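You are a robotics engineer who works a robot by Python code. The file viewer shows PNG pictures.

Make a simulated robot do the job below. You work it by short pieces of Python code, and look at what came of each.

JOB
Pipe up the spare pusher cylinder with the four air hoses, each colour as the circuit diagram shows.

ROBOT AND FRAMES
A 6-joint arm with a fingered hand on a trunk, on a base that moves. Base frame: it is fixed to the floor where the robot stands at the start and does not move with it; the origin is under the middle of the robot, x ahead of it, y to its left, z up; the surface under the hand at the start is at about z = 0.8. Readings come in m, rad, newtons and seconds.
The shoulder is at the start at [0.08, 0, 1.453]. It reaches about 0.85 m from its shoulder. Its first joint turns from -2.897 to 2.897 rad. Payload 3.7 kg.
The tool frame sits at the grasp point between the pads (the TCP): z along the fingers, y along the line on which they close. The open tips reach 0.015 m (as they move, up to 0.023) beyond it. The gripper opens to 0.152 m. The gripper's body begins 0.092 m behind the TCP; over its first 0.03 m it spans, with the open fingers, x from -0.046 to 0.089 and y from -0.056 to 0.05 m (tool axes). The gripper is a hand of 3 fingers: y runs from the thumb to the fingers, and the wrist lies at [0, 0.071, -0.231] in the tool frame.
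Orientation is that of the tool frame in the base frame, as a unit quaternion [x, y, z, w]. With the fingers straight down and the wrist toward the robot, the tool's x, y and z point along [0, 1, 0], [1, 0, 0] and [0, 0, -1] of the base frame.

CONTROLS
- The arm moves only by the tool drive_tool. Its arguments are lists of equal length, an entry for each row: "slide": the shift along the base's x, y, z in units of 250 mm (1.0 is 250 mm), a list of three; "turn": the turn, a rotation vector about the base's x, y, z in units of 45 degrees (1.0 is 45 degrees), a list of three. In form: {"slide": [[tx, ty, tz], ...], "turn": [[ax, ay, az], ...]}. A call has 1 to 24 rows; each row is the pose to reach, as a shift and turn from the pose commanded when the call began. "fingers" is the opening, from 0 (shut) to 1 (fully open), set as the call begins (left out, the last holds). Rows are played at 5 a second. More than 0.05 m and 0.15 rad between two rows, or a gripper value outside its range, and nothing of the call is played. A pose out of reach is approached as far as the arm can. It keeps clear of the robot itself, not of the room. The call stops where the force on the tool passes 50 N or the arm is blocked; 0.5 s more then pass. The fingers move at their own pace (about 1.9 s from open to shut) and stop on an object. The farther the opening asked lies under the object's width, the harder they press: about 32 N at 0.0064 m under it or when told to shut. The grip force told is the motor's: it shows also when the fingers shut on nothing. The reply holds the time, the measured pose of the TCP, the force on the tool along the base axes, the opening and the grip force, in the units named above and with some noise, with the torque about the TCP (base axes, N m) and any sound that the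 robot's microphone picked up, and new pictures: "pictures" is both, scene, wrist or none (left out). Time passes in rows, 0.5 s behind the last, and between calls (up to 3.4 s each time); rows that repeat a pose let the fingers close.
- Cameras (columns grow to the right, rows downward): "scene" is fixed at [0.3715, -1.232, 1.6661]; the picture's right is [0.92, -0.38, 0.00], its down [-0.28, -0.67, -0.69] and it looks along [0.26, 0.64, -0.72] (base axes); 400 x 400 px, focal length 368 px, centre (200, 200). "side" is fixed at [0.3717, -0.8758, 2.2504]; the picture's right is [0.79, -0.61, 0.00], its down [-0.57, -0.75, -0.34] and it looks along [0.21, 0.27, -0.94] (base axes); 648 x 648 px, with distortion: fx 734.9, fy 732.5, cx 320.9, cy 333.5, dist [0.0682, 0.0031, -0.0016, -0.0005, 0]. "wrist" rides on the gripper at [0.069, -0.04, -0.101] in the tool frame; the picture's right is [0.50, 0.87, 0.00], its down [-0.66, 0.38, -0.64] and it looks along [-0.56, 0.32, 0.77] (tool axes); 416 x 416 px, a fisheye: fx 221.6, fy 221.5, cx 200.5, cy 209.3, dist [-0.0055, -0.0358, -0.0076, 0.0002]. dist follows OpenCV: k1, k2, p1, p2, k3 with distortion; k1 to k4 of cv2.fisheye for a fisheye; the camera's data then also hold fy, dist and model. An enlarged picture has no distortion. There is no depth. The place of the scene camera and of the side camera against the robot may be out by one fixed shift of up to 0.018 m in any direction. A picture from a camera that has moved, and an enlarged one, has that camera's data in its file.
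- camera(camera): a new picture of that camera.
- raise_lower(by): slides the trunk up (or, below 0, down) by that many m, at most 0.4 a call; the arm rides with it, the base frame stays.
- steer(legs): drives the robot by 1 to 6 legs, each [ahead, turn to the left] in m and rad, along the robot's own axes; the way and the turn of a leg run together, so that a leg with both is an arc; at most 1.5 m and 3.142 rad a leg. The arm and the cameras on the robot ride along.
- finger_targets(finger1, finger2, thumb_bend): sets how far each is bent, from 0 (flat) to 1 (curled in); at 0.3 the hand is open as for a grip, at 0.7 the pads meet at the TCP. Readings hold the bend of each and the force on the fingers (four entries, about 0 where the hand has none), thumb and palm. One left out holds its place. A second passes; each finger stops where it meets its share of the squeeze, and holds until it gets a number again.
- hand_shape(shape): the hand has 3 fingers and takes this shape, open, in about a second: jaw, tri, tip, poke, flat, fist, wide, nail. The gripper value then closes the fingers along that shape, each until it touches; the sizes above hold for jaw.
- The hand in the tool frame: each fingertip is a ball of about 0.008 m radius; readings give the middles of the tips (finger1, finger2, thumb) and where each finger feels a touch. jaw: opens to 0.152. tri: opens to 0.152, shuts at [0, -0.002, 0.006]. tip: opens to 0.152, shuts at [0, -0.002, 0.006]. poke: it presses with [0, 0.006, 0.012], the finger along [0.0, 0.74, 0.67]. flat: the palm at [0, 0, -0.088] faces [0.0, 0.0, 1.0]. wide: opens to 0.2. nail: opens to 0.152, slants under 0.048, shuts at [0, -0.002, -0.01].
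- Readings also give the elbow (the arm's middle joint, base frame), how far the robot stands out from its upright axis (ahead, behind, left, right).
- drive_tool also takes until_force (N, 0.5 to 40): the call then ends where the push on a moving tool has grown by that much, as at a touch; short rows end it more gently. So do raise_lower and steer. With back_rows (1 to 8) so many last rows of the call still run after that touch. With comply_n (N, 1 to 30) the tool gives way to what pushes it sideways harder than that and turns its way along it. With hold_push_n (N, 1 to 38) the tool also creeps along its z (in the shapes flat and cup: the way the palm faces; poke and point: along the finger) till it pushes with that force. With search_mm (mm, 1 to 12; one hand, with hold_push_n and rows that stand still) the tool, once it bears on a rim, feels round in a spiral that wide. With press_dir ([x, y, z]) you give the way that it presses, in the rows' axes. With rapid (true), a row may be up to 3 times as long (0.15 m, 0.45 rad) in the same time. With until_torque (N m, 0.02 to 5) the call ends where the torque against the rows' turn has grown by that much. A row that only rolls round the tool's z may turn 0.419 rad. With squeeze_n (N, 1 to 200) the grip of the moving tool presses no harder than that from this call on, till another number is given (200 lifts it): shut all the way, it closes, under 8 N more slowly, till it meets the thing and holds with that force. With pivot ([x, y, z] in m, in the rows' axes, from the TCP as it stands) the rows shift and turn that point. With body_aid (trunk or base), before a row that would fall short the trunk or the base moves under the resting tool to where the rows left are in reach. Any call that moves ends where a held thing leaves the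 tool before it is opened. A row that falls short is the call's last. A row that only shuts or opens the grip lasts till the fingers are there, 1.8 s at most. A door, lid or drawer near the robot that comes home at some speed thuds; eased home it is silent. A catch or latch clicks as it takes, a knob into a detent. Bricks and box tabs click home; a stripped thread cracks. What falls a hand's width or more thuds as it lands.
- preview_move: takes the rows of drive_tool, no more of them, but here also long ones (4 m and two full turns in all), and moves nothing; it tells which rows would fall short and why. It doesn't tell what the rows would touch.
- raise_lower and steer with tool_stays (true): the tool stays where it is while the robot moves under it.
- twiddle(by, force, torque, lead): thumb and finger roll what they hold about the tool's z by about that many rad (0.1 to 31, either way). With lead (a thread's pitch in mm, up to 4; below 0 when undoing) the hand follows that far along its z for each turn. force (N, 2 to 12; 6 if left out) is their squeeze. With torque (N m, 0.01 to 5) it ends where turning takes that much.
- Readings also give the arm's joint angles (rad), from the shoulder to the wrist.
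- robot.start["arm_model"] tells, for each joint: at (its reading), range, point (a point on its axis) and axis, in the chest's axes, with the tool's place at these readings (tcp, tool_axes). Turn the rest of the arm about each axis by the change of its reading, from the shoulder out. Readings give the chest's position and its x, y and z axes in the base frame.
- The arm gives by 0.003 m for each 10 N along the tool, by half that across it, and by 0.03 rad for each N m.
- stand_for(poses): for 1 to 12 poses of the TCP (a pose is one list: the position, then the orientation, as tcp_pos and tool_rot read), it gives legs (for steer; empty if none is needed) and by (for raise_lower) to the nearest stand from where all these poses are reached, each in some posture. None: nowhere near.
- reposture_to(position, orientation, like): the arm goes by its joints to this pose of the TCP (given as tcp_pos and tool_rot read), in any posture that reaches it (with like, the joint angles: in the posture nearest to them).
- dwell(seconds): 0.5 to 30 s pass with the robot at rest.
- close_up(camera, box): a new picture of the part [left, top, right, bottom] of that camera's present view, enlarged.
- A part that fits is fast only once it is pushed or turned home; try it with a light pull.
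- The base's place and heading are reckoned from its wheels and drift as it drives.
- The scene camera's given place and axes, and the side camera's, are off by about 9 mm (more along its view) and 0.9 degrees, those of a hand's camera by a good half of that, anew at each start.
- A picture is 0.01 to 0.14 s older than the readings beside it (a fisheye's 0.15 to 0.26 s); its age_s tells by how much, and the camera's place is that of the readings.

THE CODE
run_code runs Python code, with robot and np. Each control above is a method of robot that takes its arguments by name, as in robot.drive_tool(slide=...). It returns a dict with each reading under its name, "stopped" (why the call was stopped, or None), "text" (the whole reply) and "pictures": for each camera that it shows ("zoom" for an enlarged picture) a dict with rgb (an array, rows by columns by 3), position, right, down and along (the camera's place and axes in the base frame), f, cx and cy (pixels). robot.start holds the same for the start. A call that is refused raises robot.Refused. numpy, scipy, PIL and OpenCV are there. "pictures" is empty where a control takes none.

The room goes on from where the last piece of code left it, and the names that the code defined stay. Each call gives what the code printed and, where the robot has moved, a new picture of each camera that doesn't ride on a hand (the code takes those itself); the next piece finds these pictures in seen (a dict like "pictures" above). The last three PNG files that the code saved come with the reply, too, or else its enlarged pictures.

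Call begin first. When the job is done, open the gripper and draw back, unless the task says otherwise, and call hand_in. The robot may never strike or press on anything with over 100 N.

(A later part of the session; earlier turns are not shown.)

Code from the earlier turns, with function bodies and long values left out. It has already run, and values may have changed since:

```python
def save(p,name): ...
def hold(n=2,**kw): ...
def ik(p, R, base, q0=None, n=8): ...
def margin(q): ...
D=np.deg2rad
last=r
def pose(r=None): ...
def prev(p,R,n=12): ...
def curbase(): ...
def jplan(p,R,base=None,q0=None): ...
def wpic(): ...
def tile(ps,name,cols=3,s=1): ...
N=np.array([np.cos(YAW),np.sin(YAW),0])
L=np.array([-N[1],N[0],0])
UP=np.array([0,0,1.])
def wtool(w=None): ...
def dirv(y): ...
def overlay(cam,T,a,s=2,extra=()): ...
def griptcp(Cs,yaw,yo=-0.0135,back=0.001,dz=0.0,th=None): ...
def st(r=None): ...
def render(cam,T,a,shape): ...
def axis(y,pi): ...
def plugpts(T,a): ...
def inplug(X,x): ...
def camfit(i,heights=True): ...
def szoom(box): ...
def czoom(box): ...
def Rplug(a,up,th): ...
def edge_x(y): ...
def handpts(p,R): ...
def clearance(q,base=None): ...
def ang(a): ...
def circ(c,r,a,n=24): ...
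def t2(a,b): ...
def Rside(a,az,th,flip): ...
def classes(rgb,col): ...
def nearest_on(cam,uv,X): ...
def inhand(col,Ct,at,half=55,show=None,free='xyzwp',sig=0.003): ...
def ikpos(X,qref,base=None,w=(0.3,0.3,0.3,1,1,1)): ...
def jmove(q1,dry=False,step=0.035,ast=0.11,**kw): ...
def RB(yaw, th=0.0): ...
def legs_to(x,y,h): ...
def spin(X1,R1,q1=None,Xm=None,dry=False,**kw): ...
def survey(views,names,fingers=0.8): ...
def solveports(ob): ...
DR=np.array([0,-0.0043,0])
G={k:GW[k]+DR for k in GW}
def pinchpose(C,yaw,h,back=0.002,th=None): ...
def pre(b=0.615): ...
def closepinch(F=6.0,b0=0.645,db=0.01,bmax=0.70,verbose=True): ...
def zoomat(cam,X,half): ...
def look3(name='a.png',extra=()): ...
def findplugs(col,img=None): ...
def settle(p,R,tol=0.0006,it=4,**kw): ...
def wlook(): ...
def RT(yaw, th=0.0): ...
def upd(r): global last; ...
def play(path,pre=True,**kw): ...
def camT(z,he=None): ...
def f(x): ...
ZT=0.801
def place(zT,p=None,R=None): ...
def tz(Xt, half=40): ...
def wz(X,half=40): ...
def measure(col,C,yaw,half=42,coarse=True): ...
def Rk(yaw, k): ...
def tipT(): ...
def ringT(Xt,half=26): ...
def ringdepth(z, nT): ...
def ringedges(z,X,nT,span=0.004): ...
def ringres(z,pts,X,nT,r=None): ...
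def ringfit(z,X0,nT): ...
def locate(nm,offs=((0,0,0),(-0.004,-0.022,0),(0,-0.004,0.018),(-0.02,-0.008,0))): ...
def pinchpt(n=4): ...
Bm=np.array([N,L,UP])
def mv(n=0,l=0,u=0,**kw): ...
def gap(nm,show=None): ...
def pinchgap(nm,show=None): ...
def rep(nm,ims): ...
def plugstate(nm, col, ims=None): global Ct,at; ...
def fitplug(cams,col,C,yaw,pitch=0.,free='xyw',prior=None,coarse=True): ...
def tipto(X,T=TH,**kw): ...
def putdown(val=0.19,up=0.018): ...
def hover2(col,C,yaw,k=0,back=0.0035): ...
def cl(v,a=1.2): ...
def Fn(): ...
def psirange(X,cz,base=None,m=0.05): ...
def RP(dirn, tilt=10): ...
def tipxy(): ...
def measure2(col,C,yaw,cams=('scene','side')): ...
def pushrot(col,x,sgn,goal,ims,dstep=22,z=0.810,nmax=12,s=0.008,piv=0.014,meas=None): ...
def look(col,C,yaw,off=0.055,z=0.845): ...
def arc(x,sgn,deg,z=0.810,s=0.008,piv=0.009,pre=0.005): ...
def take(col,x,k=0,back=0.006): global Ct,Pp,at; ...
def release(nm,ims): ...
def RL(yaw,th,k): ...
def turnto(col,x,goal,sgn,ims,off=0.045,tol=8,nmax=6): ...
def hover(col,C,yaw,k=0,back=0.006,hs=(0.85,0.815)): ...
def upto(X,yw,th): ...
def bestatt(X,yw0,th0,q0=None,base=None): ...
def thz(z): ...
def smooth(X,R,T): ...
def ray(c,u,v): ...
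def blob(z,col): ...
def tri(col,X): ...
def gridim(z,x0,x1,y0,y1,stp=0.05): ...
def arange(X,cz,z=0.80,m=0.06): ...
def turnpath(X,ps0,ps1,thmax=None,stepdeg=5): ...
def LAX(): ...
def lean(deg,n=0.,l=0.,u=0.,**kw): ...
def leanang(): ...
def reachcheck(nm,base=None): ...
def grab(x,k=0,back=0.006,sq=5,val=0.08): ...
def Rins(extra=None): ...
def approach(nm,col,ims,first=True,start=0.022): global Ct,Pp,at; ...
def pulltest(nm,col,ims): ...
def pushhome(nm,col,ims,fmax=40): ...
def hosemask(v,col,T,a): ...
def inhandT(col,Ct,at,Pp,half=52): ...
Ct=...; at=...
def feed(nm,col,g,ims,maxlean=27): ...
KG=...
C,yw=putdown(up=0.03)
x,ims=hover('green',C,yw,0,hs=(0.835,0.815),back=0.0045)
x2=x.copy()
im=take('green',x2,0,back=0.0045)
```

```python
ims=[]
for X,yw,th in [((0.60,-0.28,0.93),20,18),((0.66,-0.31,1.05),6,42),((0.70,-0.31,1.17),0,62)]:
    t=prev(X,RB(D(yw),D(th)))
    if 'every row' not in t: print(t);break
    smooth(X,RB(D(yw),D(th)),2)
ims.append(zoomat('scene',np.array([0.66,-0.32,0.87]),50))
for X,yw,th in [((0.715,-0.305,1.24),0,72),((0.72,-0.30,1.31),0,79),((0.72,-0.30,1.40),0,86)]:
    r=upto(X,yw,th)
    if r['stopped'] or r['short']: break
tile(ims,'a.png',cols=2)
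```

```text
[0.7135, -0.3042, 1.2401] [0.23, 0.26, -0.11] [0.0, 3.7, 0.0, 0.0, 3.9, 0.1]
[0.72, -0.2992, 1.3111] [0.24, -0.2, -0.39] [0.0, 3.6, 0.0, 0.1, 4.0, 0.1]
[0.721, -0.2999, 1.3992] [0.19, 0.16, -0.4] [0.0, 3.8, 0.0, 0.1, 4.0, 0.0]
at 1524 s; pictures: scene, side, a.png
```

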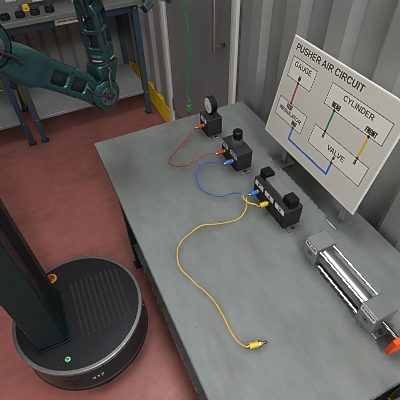

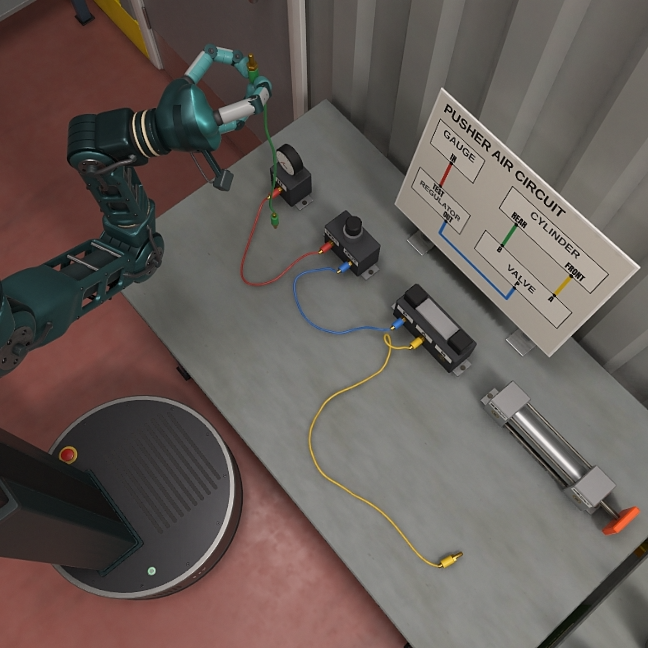

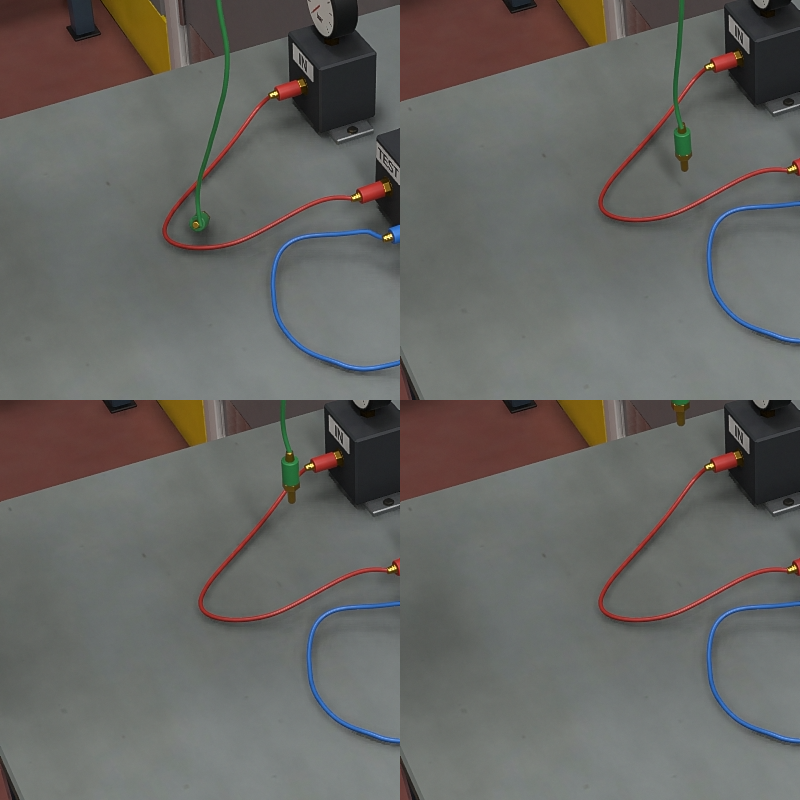

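```python
for X,yw,th,T in [((0.73,-0.58,1.33),-14,78,4.4),((0.77,-0.86,1.27),-28,72,4.6)]:
    t=prev(X,RB(D(yw),D(th)))
    if 'every row' not in t: print(t);break
    smooth(X,RB(D(yw),D(th)),T)
upd(robot.dwell(seconds=3))
def hang(col,X):
    zs=[zoomat('scene',np.array(X),40),zoomat('side',np.array(X),65)]
    return tri([ray(z,*blob(z,col)) for z in zs]),zs
try:
    (Y,e),zs=hang('green',[0.77,-0.86,0.90]);print(Y,e);tile(zs,'a.png')
except Exception as ex: print(ex)
```

```text
[ 0.8632 -0.8318  0.8298] [0.0651, 0.0651]
at 1540 s; pictures: scene, side, a.png
```

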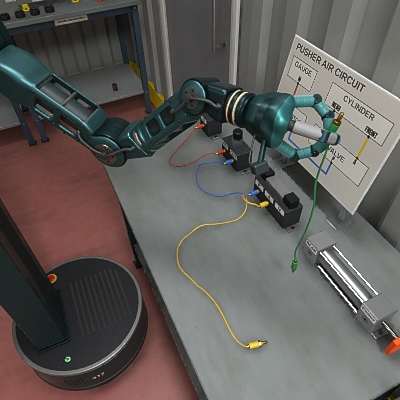

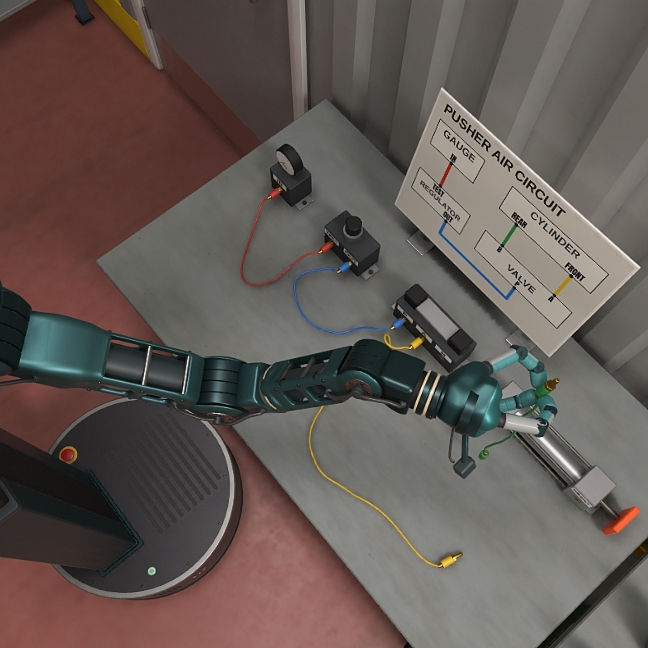

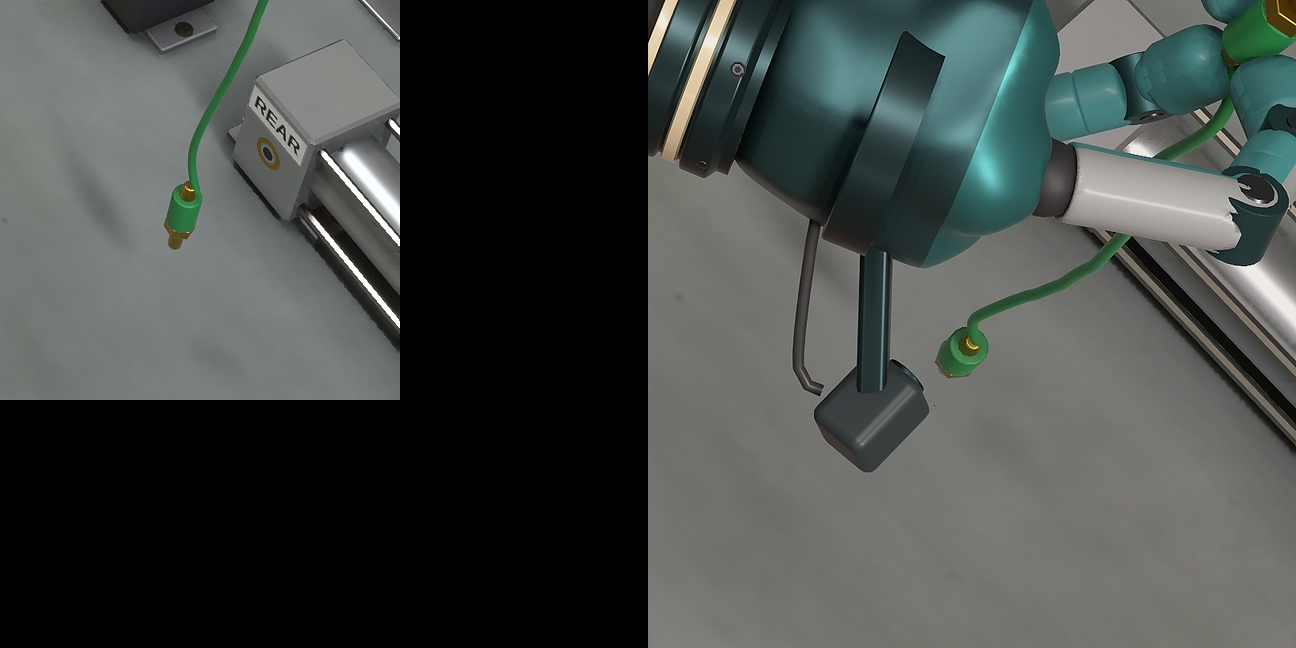

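```python
Y,e=tri([ray(zs[0],183,212),ray(zs[1],314,354)]);print(Y,e)
dz=Y[2]-0.033-ZT;p,R=pose();ims=[]
smooth(p+[0,0,-dz-0.001],RB(D(-28),D(68)),2)
smooth(p+[-0.075,0.0,-dz-0.025],RB(D(-30),D(64)),2.4);ims.append(zoomat('scene',np.array([0.73,-0.85,0.84]),45))
smooth(p+[-0.14,0.01,-dz-0.07],RB(D(-32),D(58)),2.4);ims.append(zoomat('scene',np.array([0.73,-0.85,0.84]),45));st()
tile(ims,'a.png')
```

```text
[ 0.7577 -0.8652  0.9032] [0.0019, 0.0019]
p [0.632, -0.8485, 1.1306] F [-0.9, 1.1, 0.3] T [-0.04, 0.01, -0.02] grip 5.3 bend [0.74, 0.72, 0.58] ff [0.1, 3.7, 0.1, 0.0, 4.1, 0.1] 
  tips [[0.0108, 0.0062, -0.0124], [-0.0129, 0.0076, -0.0108], [0.0, -0.0166, -0.0099]] touch [None, [-0.0098, 0.0022, -0.0112], [-0.0037, -0.0098, -0.0099]]
at 1550 s; pictures: scene, side, a.png
```

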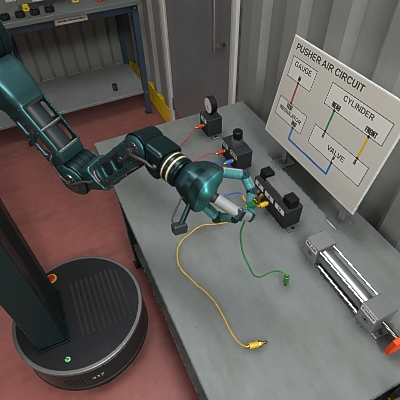

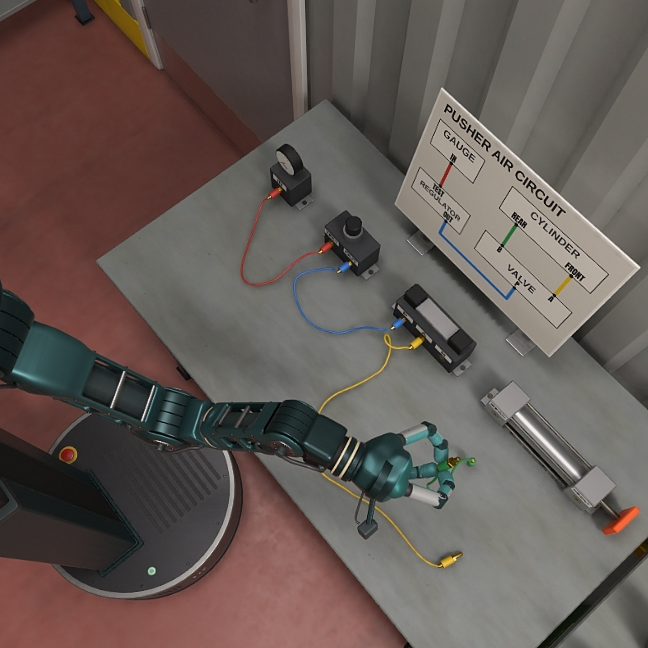

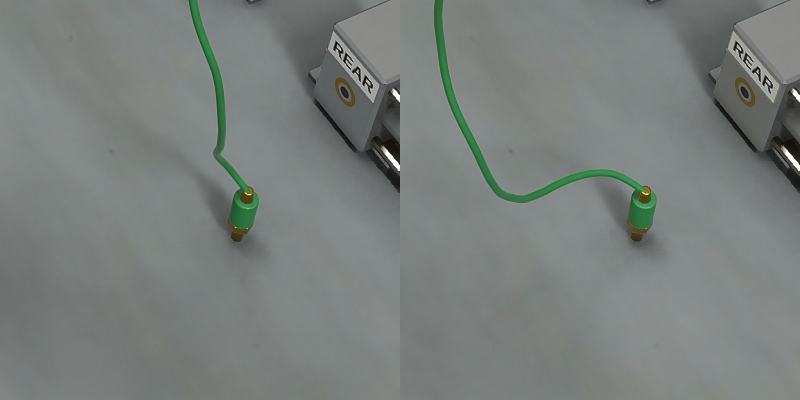

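```python
ims=[]
for X in [(0.60,-0.845,1.132),(0.575,-0.842,1.132)]:
    t=prev(X,RB(D(-35),D(56)))
    if 'every row' not in t: print(t);break
    smooth(X,RB(D(-35),D(56)),1.6);upd(hold(2));ims.append(zoomat('scene',np.array([0.71,-0.85,0.84]),45))
st();tile(ims,'a.png')
```

```text
p [0.5742, -0.8418, 1.1317] F [-0.08, 0.16, -0.4] T [-0.02, 0.0, 0.02] grip 5.1 bend [0.74, 0.72, 0.58] ff [0.1, 3.7, 0.1, 0.1, 4.2, 0.0] 
  tips [[0.0108, 0.0062, -0.0124], [-0.0129, 0.0076, -0.0108], [0.0, -0.0166, -0.0099]] touch [None, [-0.0097, 0.0018, -0.0114], [-0.0028, -0.0098, -0.0107]]
at 1556 s; pictures: scene, side, a.png
```

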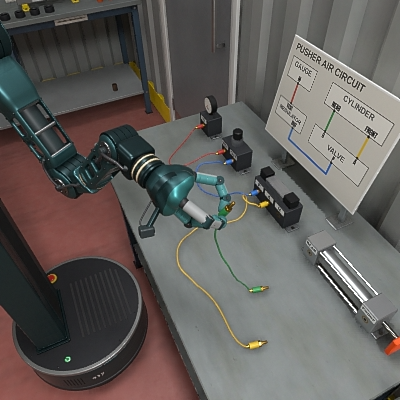

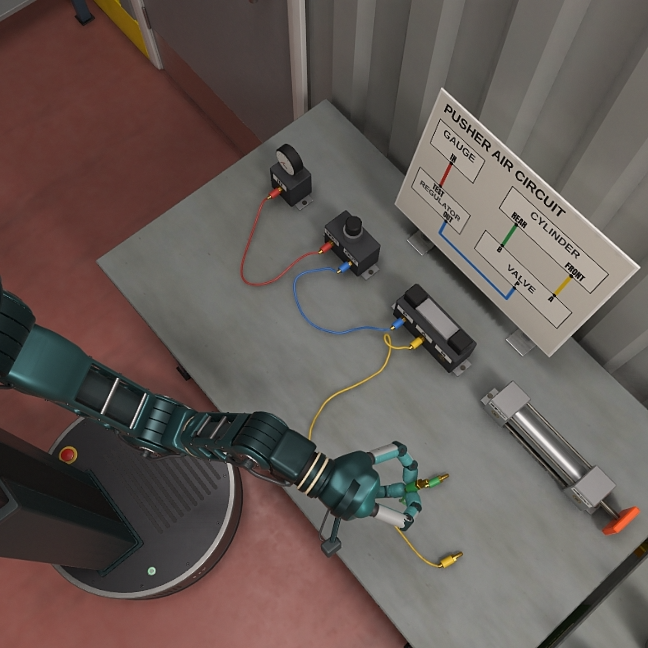

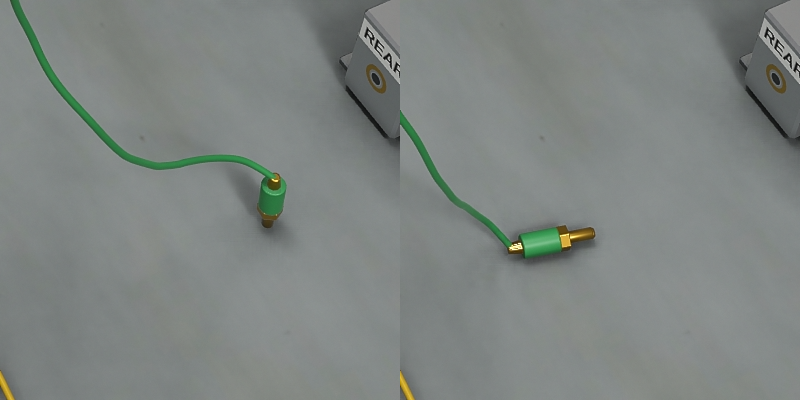

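```python
for X,yw,th in [((0.60,-0.77,1.04),-28,40),((0.65,-0.715,0.95),-12,20),((0.72,-0.69,0.88),0,6)]:
    t=prev(X,RB(D(yw),D(th)))
    if 'every row' not in t: print(t);break
    smooth(X,RB(D(yw),D(th)),2)
upd(robot.raise_lower(by=-0.12,tool_stays=True));print(curbase())
Pp=pinchpt(4);Ct,at,im=inhandT('green',Ct,at,Pp);print('in hand',np.rad2deg(ang(RB(0)@at)))
ROLL=12.;EL,EY=2.5,2.5
G['B']=G['A']+np.array([0.0026,-0.0545,0]);print(G['B'])
reachcheck('B')
tile([im,wpic()],'a.png')
```

```text
(0.1544, -0.3637, np.float64(0.03180517923051849), 1.2311)
pinch at s=41.1 mm, off-axis [-0.25  0.58 -0.59]
in hand [5.3756 1.603 ]
[ 0.8403 -0.672   0.8399]
0 [([0.59, 0.99, 0.0, 0.7, -0.17, -1.18, -2.58], np.float64(0.42))] low 0.014
0 [] low 0.014
15 [([0.59, 0.94, 0.0, 0.73, -0.08, -0.97, -2.48], np.float64(0.53))] low 0.013
28 [([0.62, 0.79, 0.0, 0.95, 0.01, -0.85, -2.42], np.float64(0.58))] low 0.003
at 1568 s; pictures: scene, side, a.png
```

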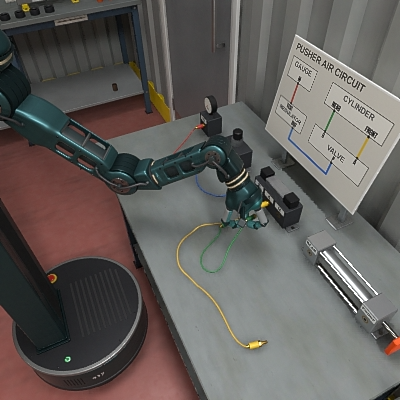

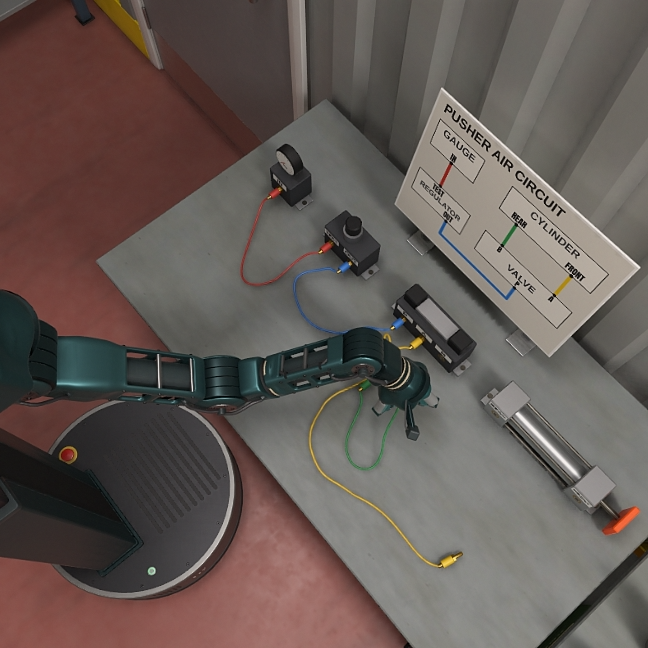

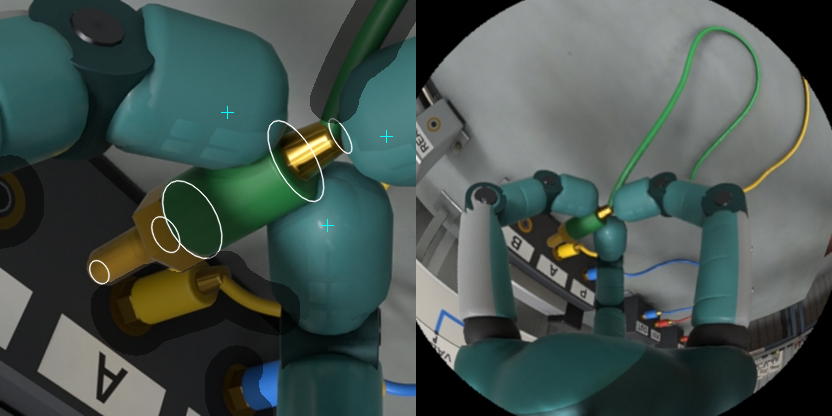

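```python
for cz in (1.19,1.16,1.13):
    b=list(curbase());b[3]=cz;print(cz);reachcheck('B',b)
    Ri=Rins();s=ik(G['B']-N*0.022-Ri@tipT(),Ri,b,q0=last['joint angles'],n=1);print('clear',[clearance(q,b) for q in s])
save({'rgb':gridim(zoomat('scene',np.array([0.68,-0.68,0.81]),50),0.5,0.95,-0.95,-0.4)},'a.png')
```

```text
1.19
0 [([0.59, 1.0, 0.0, 0.83, -0.16, -1.32, -2.61], np.float64(0.39))] low 0.014
0 [] low 0.014
15 [([0.59, 0.95, 0.0, 0.87, -0.08, -1.12, -2.49], np.float64(0.51))] low 0.013
28 [([0.62, 0.8, 0.0, 1.07, 0.01, -0.99, -2.42], np.float64(0.58))] low 0.003
clear [(np.float64(0.013), np.float64(0.187))]
1.16
0 [([0.59, 1.03, 0.0, 0.89, -0.16, -1.41, -2.62], np.float64(0.38))] low 0.014
0 [] low 0.014
15 [([0.59, 0.97, 0.0, 0.94, -0.07, -1.21, -2.5], np.float64(0.51))] low 0.013
28 [([0.62, 0.83, 0.0, 1.14, 0.01, -1.08, -2.42], np.float64(0.58))] low 0.003
clear [(np.float64(0.013), np.float64(0.161))]
1.13
0 [([0.59, 1.06, 0.0, 0.93, -0.16, -1.48, -2.63], np.float64(0.37))] low 0.014
0 [] low 0.014
15 [([0.59, 1.0, 0.0, 0.98, -0.07, -1.28, -2.5], np.float64(0.5))] low 0.013
28 [([0.62, 0.86, 0.0, 1.19, 0.01, -1.17, -2.42], np.float64(0.58))] low 0.003
clear [(np.float64(0.013), np.float64(0.14))]
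at 1568 s; pictures: a.png
```

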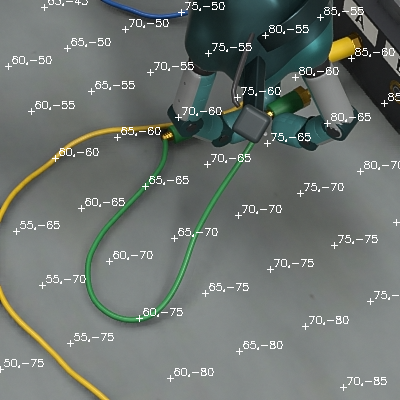

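```python
Xh=np.array([0.68,-0.72,0.915]);Rh=RB(D(0),D(14))
print(prev(Xh,Rh)[:60]);smooth(Xh,Rh,1.6)
x0,y0,h0=last['robot x, y, heading'];print(x0,y0,h0,last['stands out'])
cz=curbase()[3];q=np.array(last['joint angles']);p,R=pose()
seq=[(x0-0.036*t,y0,h0) for t in (0.5,1)]+[(x0-0.036,y0,h0+(D(-87.3)-h0)*t) for t in np.linspace(0,1,7)[1:]]+[(x0-0.036+0.0226*t,y0-0.48*t,D(-87.3)) for t in np.linspace(0,1,7)[1:]]+[(x0-0.0134,y0-0.48,D(-87.3+90*t)) for t in np.linspace(0,1,7)[1:]]+[(x0+0.015,y0-0.48,D(2.7))]
for bx,by,bh in seq:
    b=(bx,by+0.0043,bh-0.004,cz);s=ik(p,R,b,q0=q,n=1)
    if s: q=s[0];print(np.round(b[:3],2),q.round(2),round(margin(q),2),clearance(q,b))
    else: print(np.round(b[:3],2),'none')
```

```text
every row is in reach
fingertips at the last pose, as now be
0.1535 -0.3682 0.036 [0.551, 0.268, 0.304, 0.467]
[ 0.14 -0.36  0.03] [ 0.7   0.72  0.    1.51 -0.13 -1.4  -2.72] 0.28 (np.float64(0.1), np.float64(0.124))
[ 0.12 -0.36  0.03] [ 0.68  0.76  0.    1.43 -0.15 -1.36 -2.69] 0.31 (np.float64(0.1), np.float64(0.134))
[ 0.12 -0.36 -0.23] [ 0.38  0.73  0.    1.49 -0.18 -1.4  -2.67] 0.33 (np.float64(0.1), np.float64(0.128))
[ 0.12 -0.36 -0.49] [ 0.08  0.72  0.    1.52 -0.21 -1.42 -2.64] 0.36 (np.float64(0.1), np.float64(0.125))
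[ 0.12 -0.36 -0.75] [-0.22  0.72  0.    1.51 -0.24 -1.42 -2.61] 0.4 (np.float64(0.1), np.float64(0.127))
[ 0.12 -0.36 -1.01] [-0.52  0.74  0.    1.47 -0.27 -1.41 -2.57] 0.43 (np.float64(0.1), np.float64(0.134))
[ 0.12 -0.36 -1.27] [-0.81  0.78  0.    1.39 -0.29 -1.38 -2.53] 0.47 (np.float64(0.1), np.float64(0.145))
[ 0.12 -0.36 -1.53] [-1.1   0.83  0.    1.29 -0.31 -1.33 -2.49] 0.51 (np.float64(0.1), np.float64(0.16))
[ 0.12 -0.44 -1.53] [-1.24  0.74  0.    1.48 -0.41 -1.47 -2.42] 0.54 (np.float64(0.1), np.float64(0.139))
[ 0.13 -0.52 -1.53] [-1.41  0.68  0.    1.59 -0.52 -1.57 -2.33] 0.43 (np.float64(0.1), np.float64(0.127))
[ 0.13 -0.6  -1.53] [-1.58  0.67  0.    1.62 -0.62 -1.66 -2.22] 0.35 (np.float64(0.1), np.float64(0.124))
[ 0.13 -0.68 -1.53] [-1.75  0.69  0.    1.58 -0.72 -1.72 -2.11] 0.28 (np.float64(0.1), np.float64(0.128))
[ 0.14 -0.76 -1.53] [-1.92  0.74  0.    1.47 -0.8  -1.77 -1.97] 0.24 (np.float64(0.1), np.float64(0.14))
[ 0.14 -0.84 -1.53] [-2.06  0.83  0.    1.27 -0.85 -1.79 -1.81] 0.22 (np.float64(0.1), np.float64(0.162))
[ 0.14 -0.84 -1.27] [-1.81  0.78  0.    1.39 -0.86 -1.84 -1.85] 0.17 (np.float64(0.1), np.float64(0.145))
[ 0.14 -0.84 -1.  ] [-1.56  0.72  0.    1.51 -0.88 -1.88 -1.9 ] 0.12 (np.float64(0.1), np.float64(0.129))
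[ 0.14 -0.84 -0.74] [-1.29  0.67  0.    1.62 -0.89 -1.92 -1.95] 0.09 (np.float64(0.1), np.float64(0.115))
[ 0.14 -0.84 -0.48] [-1.01  0.62  0.    1.72 -0.9  -1.94 -2.  ] 0.07 (np.float64(0.1), np.float64(0.103))
[ 0.14 -0.84 -0.22] [-0.71  0.58  0.    1.79 -0.89 -1.94 -2.05] 0.06 (np.float64(0.1), np.float64(0.095))
[ 0.14 -0.84  0.04] [-0.41  0.56  0.    1.84 -0.88 -1.94 -2.09] 0.07 (np.float64(0.1), np.float64(0.09))
[ 0.17 -0.84  0.04] [-0.44  0.5   0.    1.96 -0.91 -1.99 -2.12] 0.02 (np.float64(0.1), np.float64(0.076))
at 1570 s; pictures: scene, side
```

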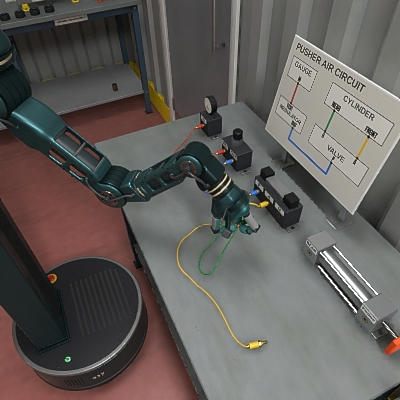

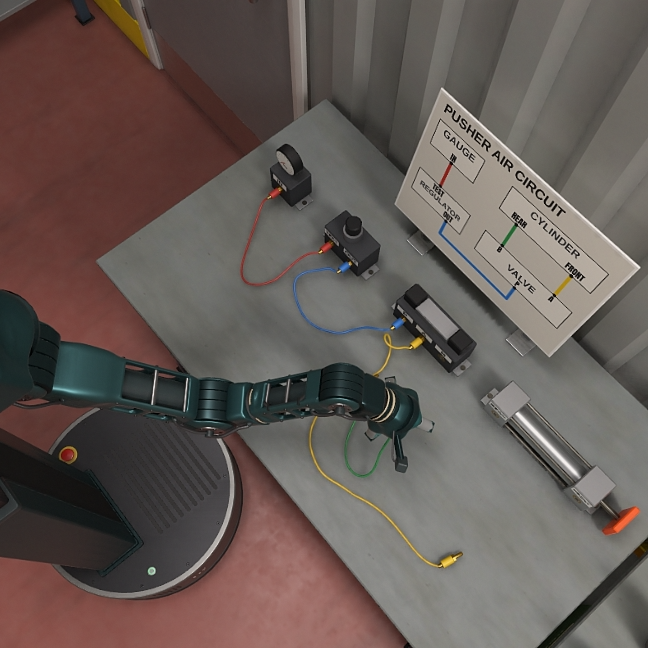

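```python
import inspect
r=robot.dwell(seconds=0.5)
print(r['text'])
print(G, N, L, UP, ROLL, EL, EY)
```

```text
time: 1574.1
tcp_pos: [0.681, -0.7206, 0.9153]
tool_rot: [-0.256, 0.959, -0.031, 0.117]
ft_force: [-0.4, -0.4, -0.7]
mean force: [0.25, -0.04, -0.22]
ft_torque: [-0.01, 0.01, 0.01]
opening: 0.0154
gripper_force: 5.4
shape: nail
bend: [0.74, 0.72, 0.58]
finger forces: [0.0, 3.8, 0.0, 0.0, 4.2, 0.0]
fingertips: [[0.0102, 0.0049, -0.0131], [-0.0129, 0.0076, -0.0108], [0.0, -0.0166, -0.0099]]
touch: [-, [-0.01, 0.0019, -0.0101], [-0.0022, -0.0103, -0.0098]]
joint angles: [0.724, 0.681, 0.0, 1.592, -0.115, -1.438, -2.742]
elbow: [0.42, -0.5192, 0.9867]
trunk travel left (down, up): [-0.589, 0.251]
robot x, y, heading: [0.1535, -0.3682, 0.036]
stands out: [0.552, 0.268, 0.304, 0.467]
chest position: [0.1544, -0.3637, 1.2312]
chest axes: [[0.9995, 0.0318, -0.0001], [-0.0318, 0.9995, 0.0001], [0.0001, -0.0001, 1.0]]
{'IN': array([ 0.8184, -0.1685,  0.8412]), 'TEST': array([ 0.8264, -0.338 ,  0.8412]), 'OUT': array([ 0.8287, -0.3984,  0.8409]), 'P': array([ 0.8347, -0.564 ,  0.8411]), 'A': array([ 0.8377, -0.6175,  0.8399]), 'B': array([ 0.8403, -0.672 ,  0.8399]), 'REAR': array([ 0.8486, -0.8207,  0.8412]), 'FRONT': array([ 0.857 , -1.0299,  0.8412])} [0.9989 0.0466 0.    ] [-0.0466  0.9989  0.    ] [0. 0. 1.] 12.0 2.5 2.5
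at 1574 s; pictures: scene, side
```

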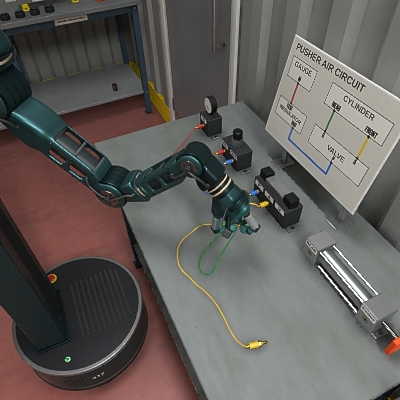

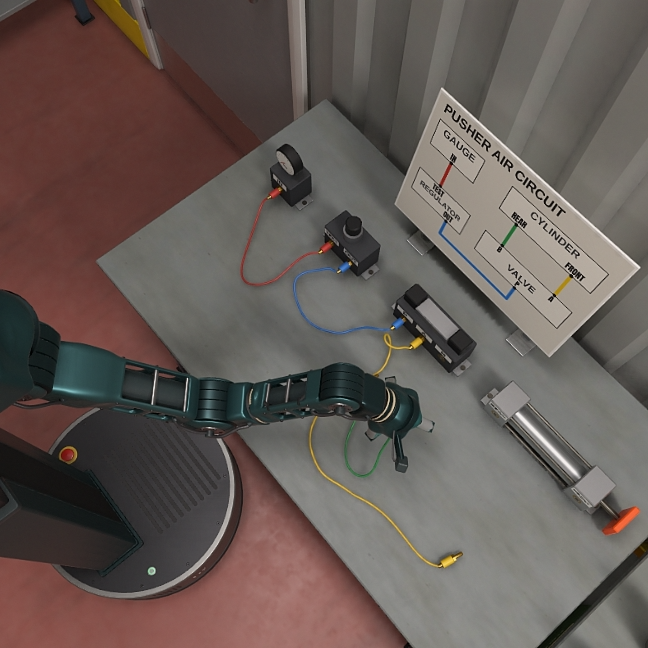

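```python
def sst(legs):
    r=robot.steer(legs=legs,tool_stays=True);upd(r)
    print(r['stopped'],r['robot x, y, heading'],r['tcp_pos'],r['joint angles'],r['ft_force'],r['finger forces'],r['chest position']);return r
r=sst([[-0.036,0]])
print(r['text'][:300])
h=last['robot x, y, heading'][2]
r=sst([[0,float(D(-87.3)-h)]])
```

```text
None [0.1213, -0.3626, 0.031] [0.6823, -0.7198, 0.9148] [0.677, 0.749, 0.0, 1.449, -0.15, -1.363, -2.691] [-0.2, 0.1, -0.6] [0.0, 3.9, 0.0, 0.0, 4.1, 0.1] [0.1197, -0.3653, 1.2313]
time: 1579.2
tcp_pos: [0.6823, -0.7198, 0.9148]
tool_rot: [-0.256, 0.959, -0.032, 0.119]
ft_force: [-0.2, 0.1, -0.6]
ft_torque: [0.02, 0.02, 0.03]
opening: 0.0154
gripper_force: 5.7
shape: nail
bend: [0.74, 0.72, 0.58]
finger forces: [0.0, 3.9, 0.0, 0.0, 4.1, 0.1]
fingertips: [[0.0102, 0.0049, -0.01
None [0.1206, -0.3662, -1.527] [0.6813, -0.7213, 0.9152] [-1.098, 0.82, 0.0, 1.3, -0.316, -1.333, -2.494] [-0.5, -0.5, 0.8] [0.1, 3.6, 0.1, 0.0, 4.1, 0.1] [0.1192, -0.3652, 1.2313]
at 1592 s; pictures: scene, side
```

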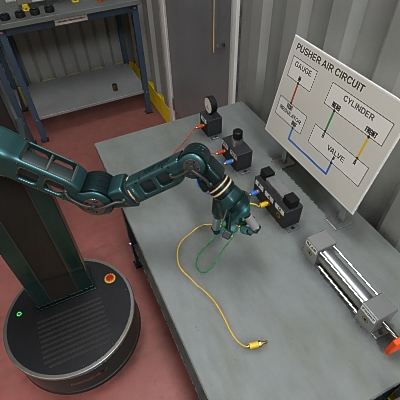

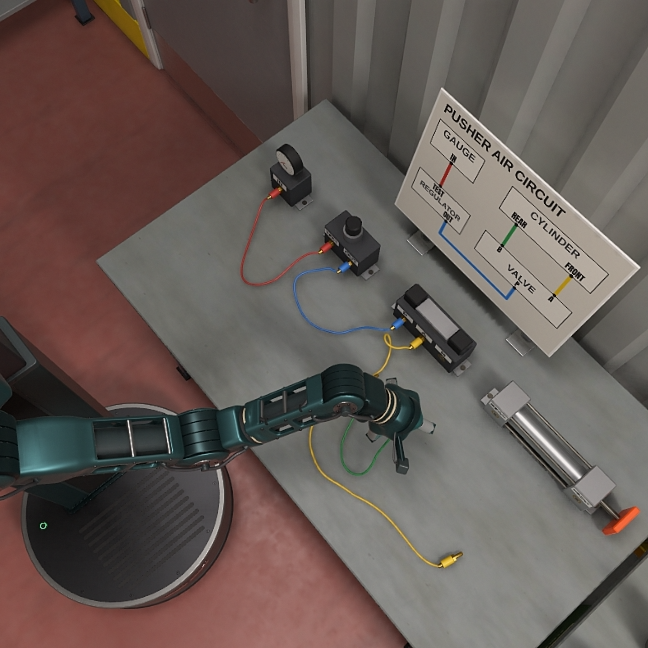

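```python
r=sst([[0.24,0]])
r=robot.raise_lower(by=0.04,tool_stays=True);upd(r);print(r['tcp_pos'],r['joint angles'],r['chest position'])
r=sst([[0.24,0]])
print(r['stands out'])
```

```text
None [0.1312, -0.6079, -1.52] [0.682, -0.7189, 0.9156] [-1.583, 0.667, 0.0, 1.623, -0.628, -1.662, -2.222] [0.1, 0.2, 0.0] [0.0, 3.7, 0.0, 0.0, 3.9, 0.1] [0.1306, -0.6051, 1.2306]
[0.6827, -0.7183, 0.9149] [-1.583, 0.607, 0.0, 1.566, -0.625, -1.567, -2.154] [0.1297, -0.6037, 1.2704]
None [0.143, -0.8438, -1.516] [0.6813, -0.7141, 0.9153] [-2.061, 0.789, 0.0, 1.204, -0.833, -1.714, -1.726] [-0.7, -0.2, 0.2] [0.0, 3.6, 0.0, 0.1, 3.8, 0.1] [0.1416, -0.8424, 1.2702]
[0.268, 0.268, 0.583, 0.304]
at 1604 s; pictures: scene, side
```

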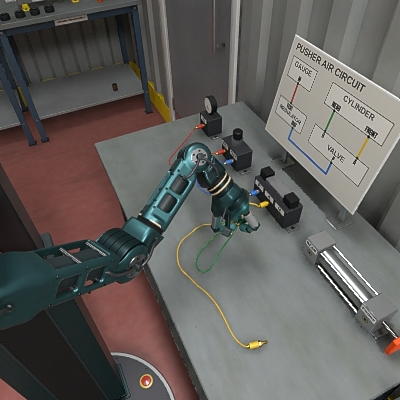

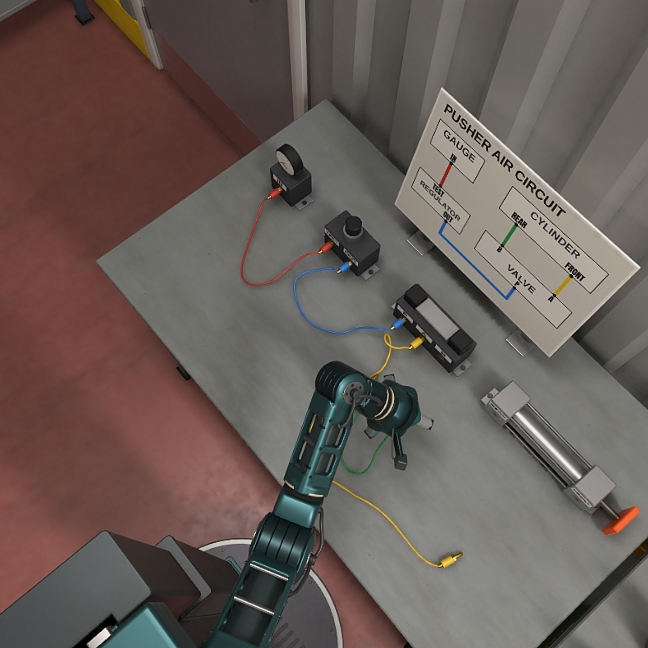

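```python
r=robot.raise_lower(by=0.04,tool_stays=True);upd(r);print(r['tcp_pos'],r['joint angles'],r['chest position'])
h=last['robot x, y, heading'][2]
r=sst([[0,float(0.047-h)]])
print(r['stands out'])
for nm in ['B']:
    reachcheck(nm)
    c=curbase();reachcheck(nm,(c[0]+0.028,c[1],c[2],c[3]));reachcheck(nm,(c[0]+0.028,c[1],c[2],c[3]-0.04))
```

```text
[0.6826, -0.7137, 0.915] [-2.059, 0.757, 0.0, 1.117, -0.824, -1.635, -1.639] [0.1423, -0.8429, 1.309]
None [0.1422, -0.845, 0.089] [0.6763, -0.6919, 0.916] [-0.419, 0.438, 0.0, 1.723, -0.824, -1.778, -1.897] [0.1, -0.9, 0.1] [0.0, 3.5, 0.0, 0.0, 3.6, 0.1] [0.1422, -0.843, 1.3089]
[0.582, 0.268, 0.304, 0.304]
0 [([-0.25, 0.76, 0.0, 0.87, -0.5, -1.45, -1.7], np.float64(0.56))] low 0.014
0 [] low 0.014
15 [([-0.26, 0.74, 0.0, 0.84, -0.62, -1.23, -1.48], np.float64(0.78))] low 0.013
28 [([-0.29, 0.62, 0.0, 0.97, -0.77, -1.13, -1.28], np.float64(0.88))] low 0.003
0 [([-0.27, 0.65, 0.0, 1.09, -0.49, -1.55, -1.73], np.float64(0.46))] low 0.014
0 [([-0.24, 0.86, 0.0, 0.68, -0.5, -1.36, -1.66], np.float64(0.64))] low 0.014
15 [([-0.28, 0.63, 0.0, 1.06, -0.61, -1.33, -1.53], np.float64(0.68))] low 0.013
28 [([-0.32, 0.52, 0.0, 1.16, -0.76, -1.2, -1.32], np.float64(0.8))] low 0.003
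0 [([-0.27, 0.67, 0.0, 1.21, -0.5, -1.67, -1.8], np.float64(0.33))] low 0.014
0 [([-0.24, 0.84, 0.0, 0.87, -0.49, -1.51, -1.74], np.float64(0.5))] low 0.014
15 [([-0.28, 0.64, 0.0, 1.2, -0.6, -1.45, -1.61], np.float64(0.56))] low 0.013
28 [([-0.32, 0.53, 0.0, 1.3, -0.72, -1.31, -1.43], np.float64(0.7))] low 0.003
at 1619 s; pictures: scene, side
```

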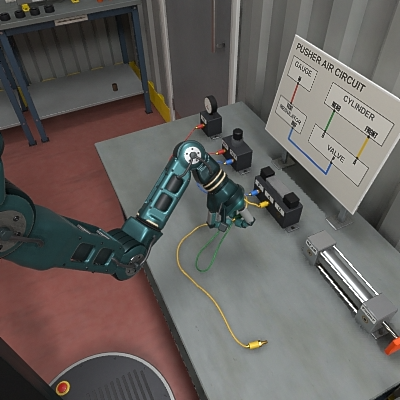

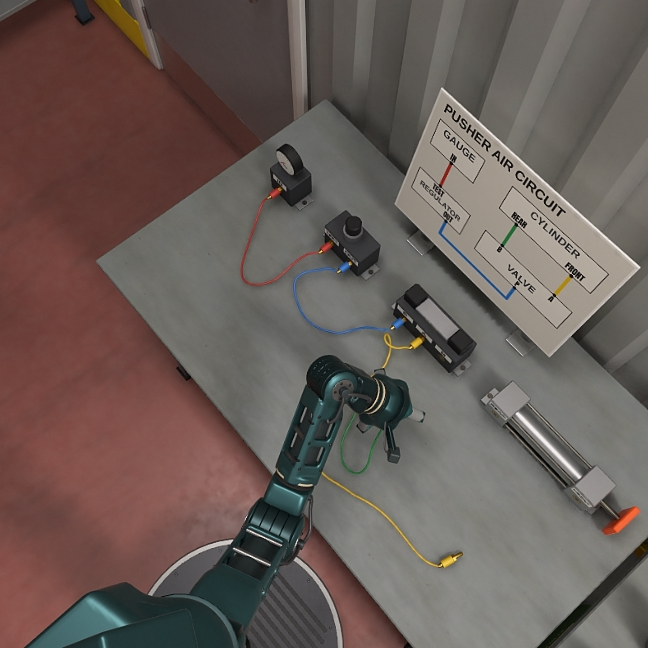

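```python
r=sst([[0.028,0]])
r=robot.raise_lower(by=-0.03,tool_stays=True);upd(r);print(r['tcp_pos'],r['joint angles'],r['chest position'],r['chest axes'],r['robot x, y, heading'])
print(DR)
reachcheck('B')
```

```text
None [0.1698, -0.8393, 0.09] [0.6756, -0.6928, 0.916] [-0.449, 0.372, 0.0, 1.838, -0.846, -1.829, -1.916] [-0.5, 0.5, 0.1] [0.0, 3.3, 0.1, 0.1, 3.7, 0.0] [0.1713, -0.8397, 1.309]
[0.6758, -0.6907, 0.9168] [-0.449, 0.419, 0.0, 1.894, -0.869, -1.897, -1.998] [0.1706, -0.8396, 1.2801] [[0.9961, 0.0885, -0.0001], [-0.0885, 0.9961, -0.0001], [0.0001, 0.0001, 1.0]] [0.1695, -0.8394, 0.09]
[ 0.     -0.0043  0.    ]
0 [([-0.26, 0.65, 0.0, 1.19, -0.49, -1.64, -1.79], np.float64(0.37))] low 0.014
0 [([-0.24, 0.83, 0.0, 0.84, -0.49, -1.48, -1.73], np.float64(0.53))] low 0.014
15 [([-0.27, 0.62, 0.0, 1.18, -0.6, -1.42, -1.6], np.float64(0.59))] low 0.013
28 [([-0.31, 0.52, 0.0, 1.27, -0.73, -1.28, -1.41], np.float64(0.73))] low 0.003
at 1621 s; pictures: scene, side
```

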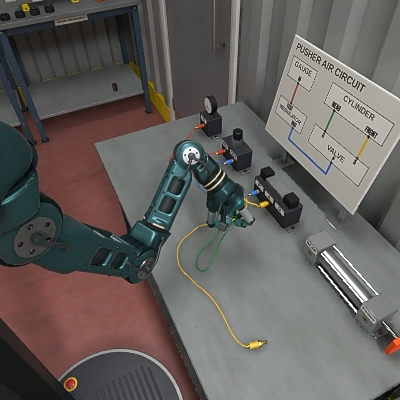

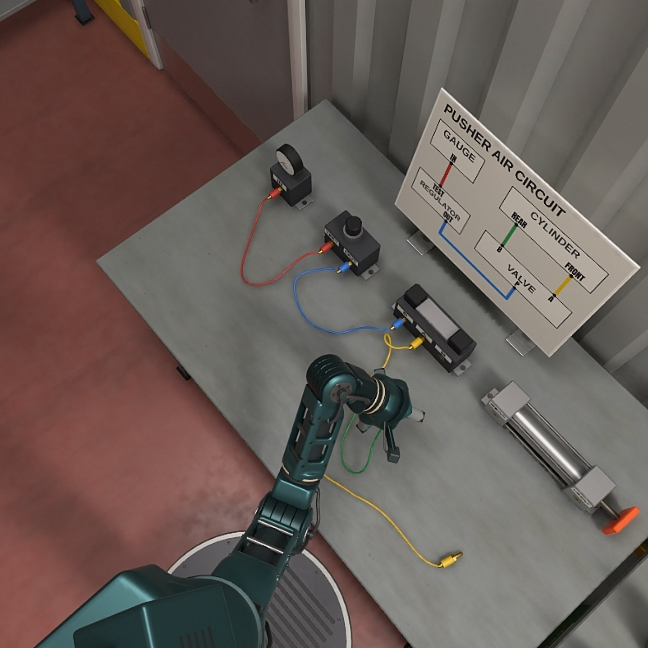

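```python
Ri=Rins()
P1=G['B']-N*0.06+UP*0.03-L*0.015-Ri@tipT()
print(P1,pose()[0])
r=smooth(P1,Ri,3.0);upd(hold(3));st()
ims=[]
p,R=pose()
for nm in ['B','REAR']:
    X0=R.T@(G[nm]-p);z=tz(X0,30)
    X,pts=ringfit(z,X0,R.T@N)
    im=overlay(z,tipT(),at,1.0,[X0]+([X] if X is not None else []));ims.append(im)
    print(nm, None if X is None else np.round(Bm@R@(X-X0)*1000,1))
ims.append(wpic())
tile(ims,'a.png')
```

```text
[ 0.7327 -0.6903  0.8584] [ 0.6758 -0.6907  0.9168]
p [0.7335, -0.6906, 0.8576] F [-0.26, 0.15, -0.06] T [-0.01, 0.0, -0.01] grip 5.8 bend [0.74, 0.73, 0.58] ff [0.1, 3.4, 0.0, 0.0, 3.7, 0.0] 
  tips [[0.0102, 0.0049, -0.0131], [-0.0129, 0.0076, -0.0108], [0.0, -0.0166, -0.0099]] touch [None, [-0.0102, 0.0004, -0.0089], [-0.0027, -0.0108, -0.0101]]
B [-2.2  6.3  0. ]
REAR None
at 1626 s; pictures: scene, side, a.png
```

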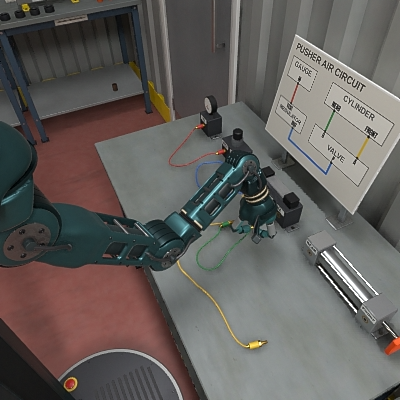

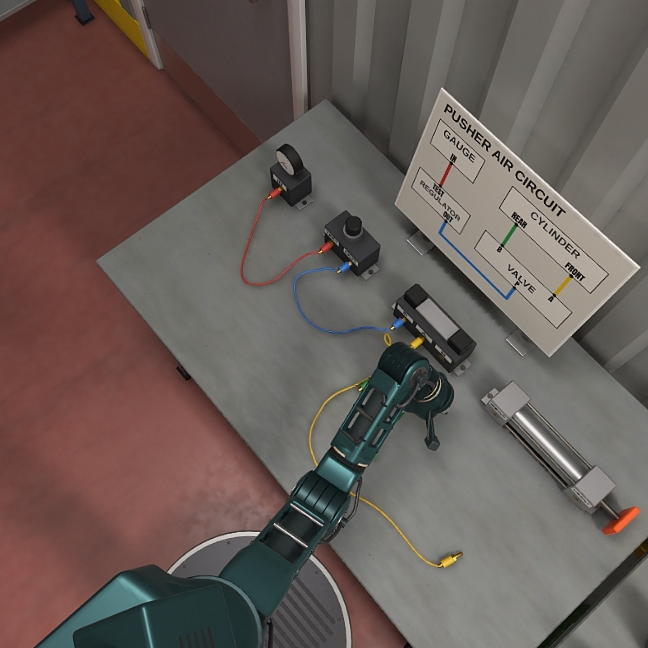

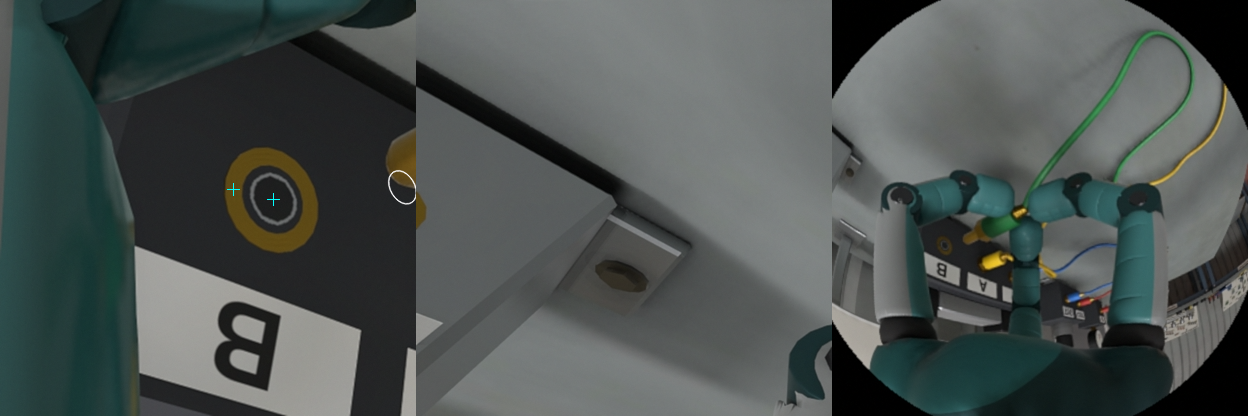

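```python
dG=Bm.T@np.array([-2.2,6.3,0])*1e-3
Gold={k:v.copy() for k,v in G.items()}
for k in G: G[k]=G[k]+dG
DR=DR+dG
ims=[]
Pp=pinchpt(2);Ct,at,im=inhandT('g' if 'g' in str(inspect.getsource(classes)) and False else 'green',Ct,at,Pp);ims.append(im)
p,R=pose();print('axis',np.round(np.rad2deg(Bm@R@at)[1:],1),'lean',round(leanang(),1))
ims.append(robot.close_up(camera='wrist',box=[120,170,230,280])['pictures']['zoom'])
tile(ims,'a.png')
```

```text
pinch at s=40.9 mm, off-axis [-0.27  0.53 -0.62]
axis [ 2.7 -0.6] lean 0.9
at 1627 s; pictures: scene, side, a.png
```

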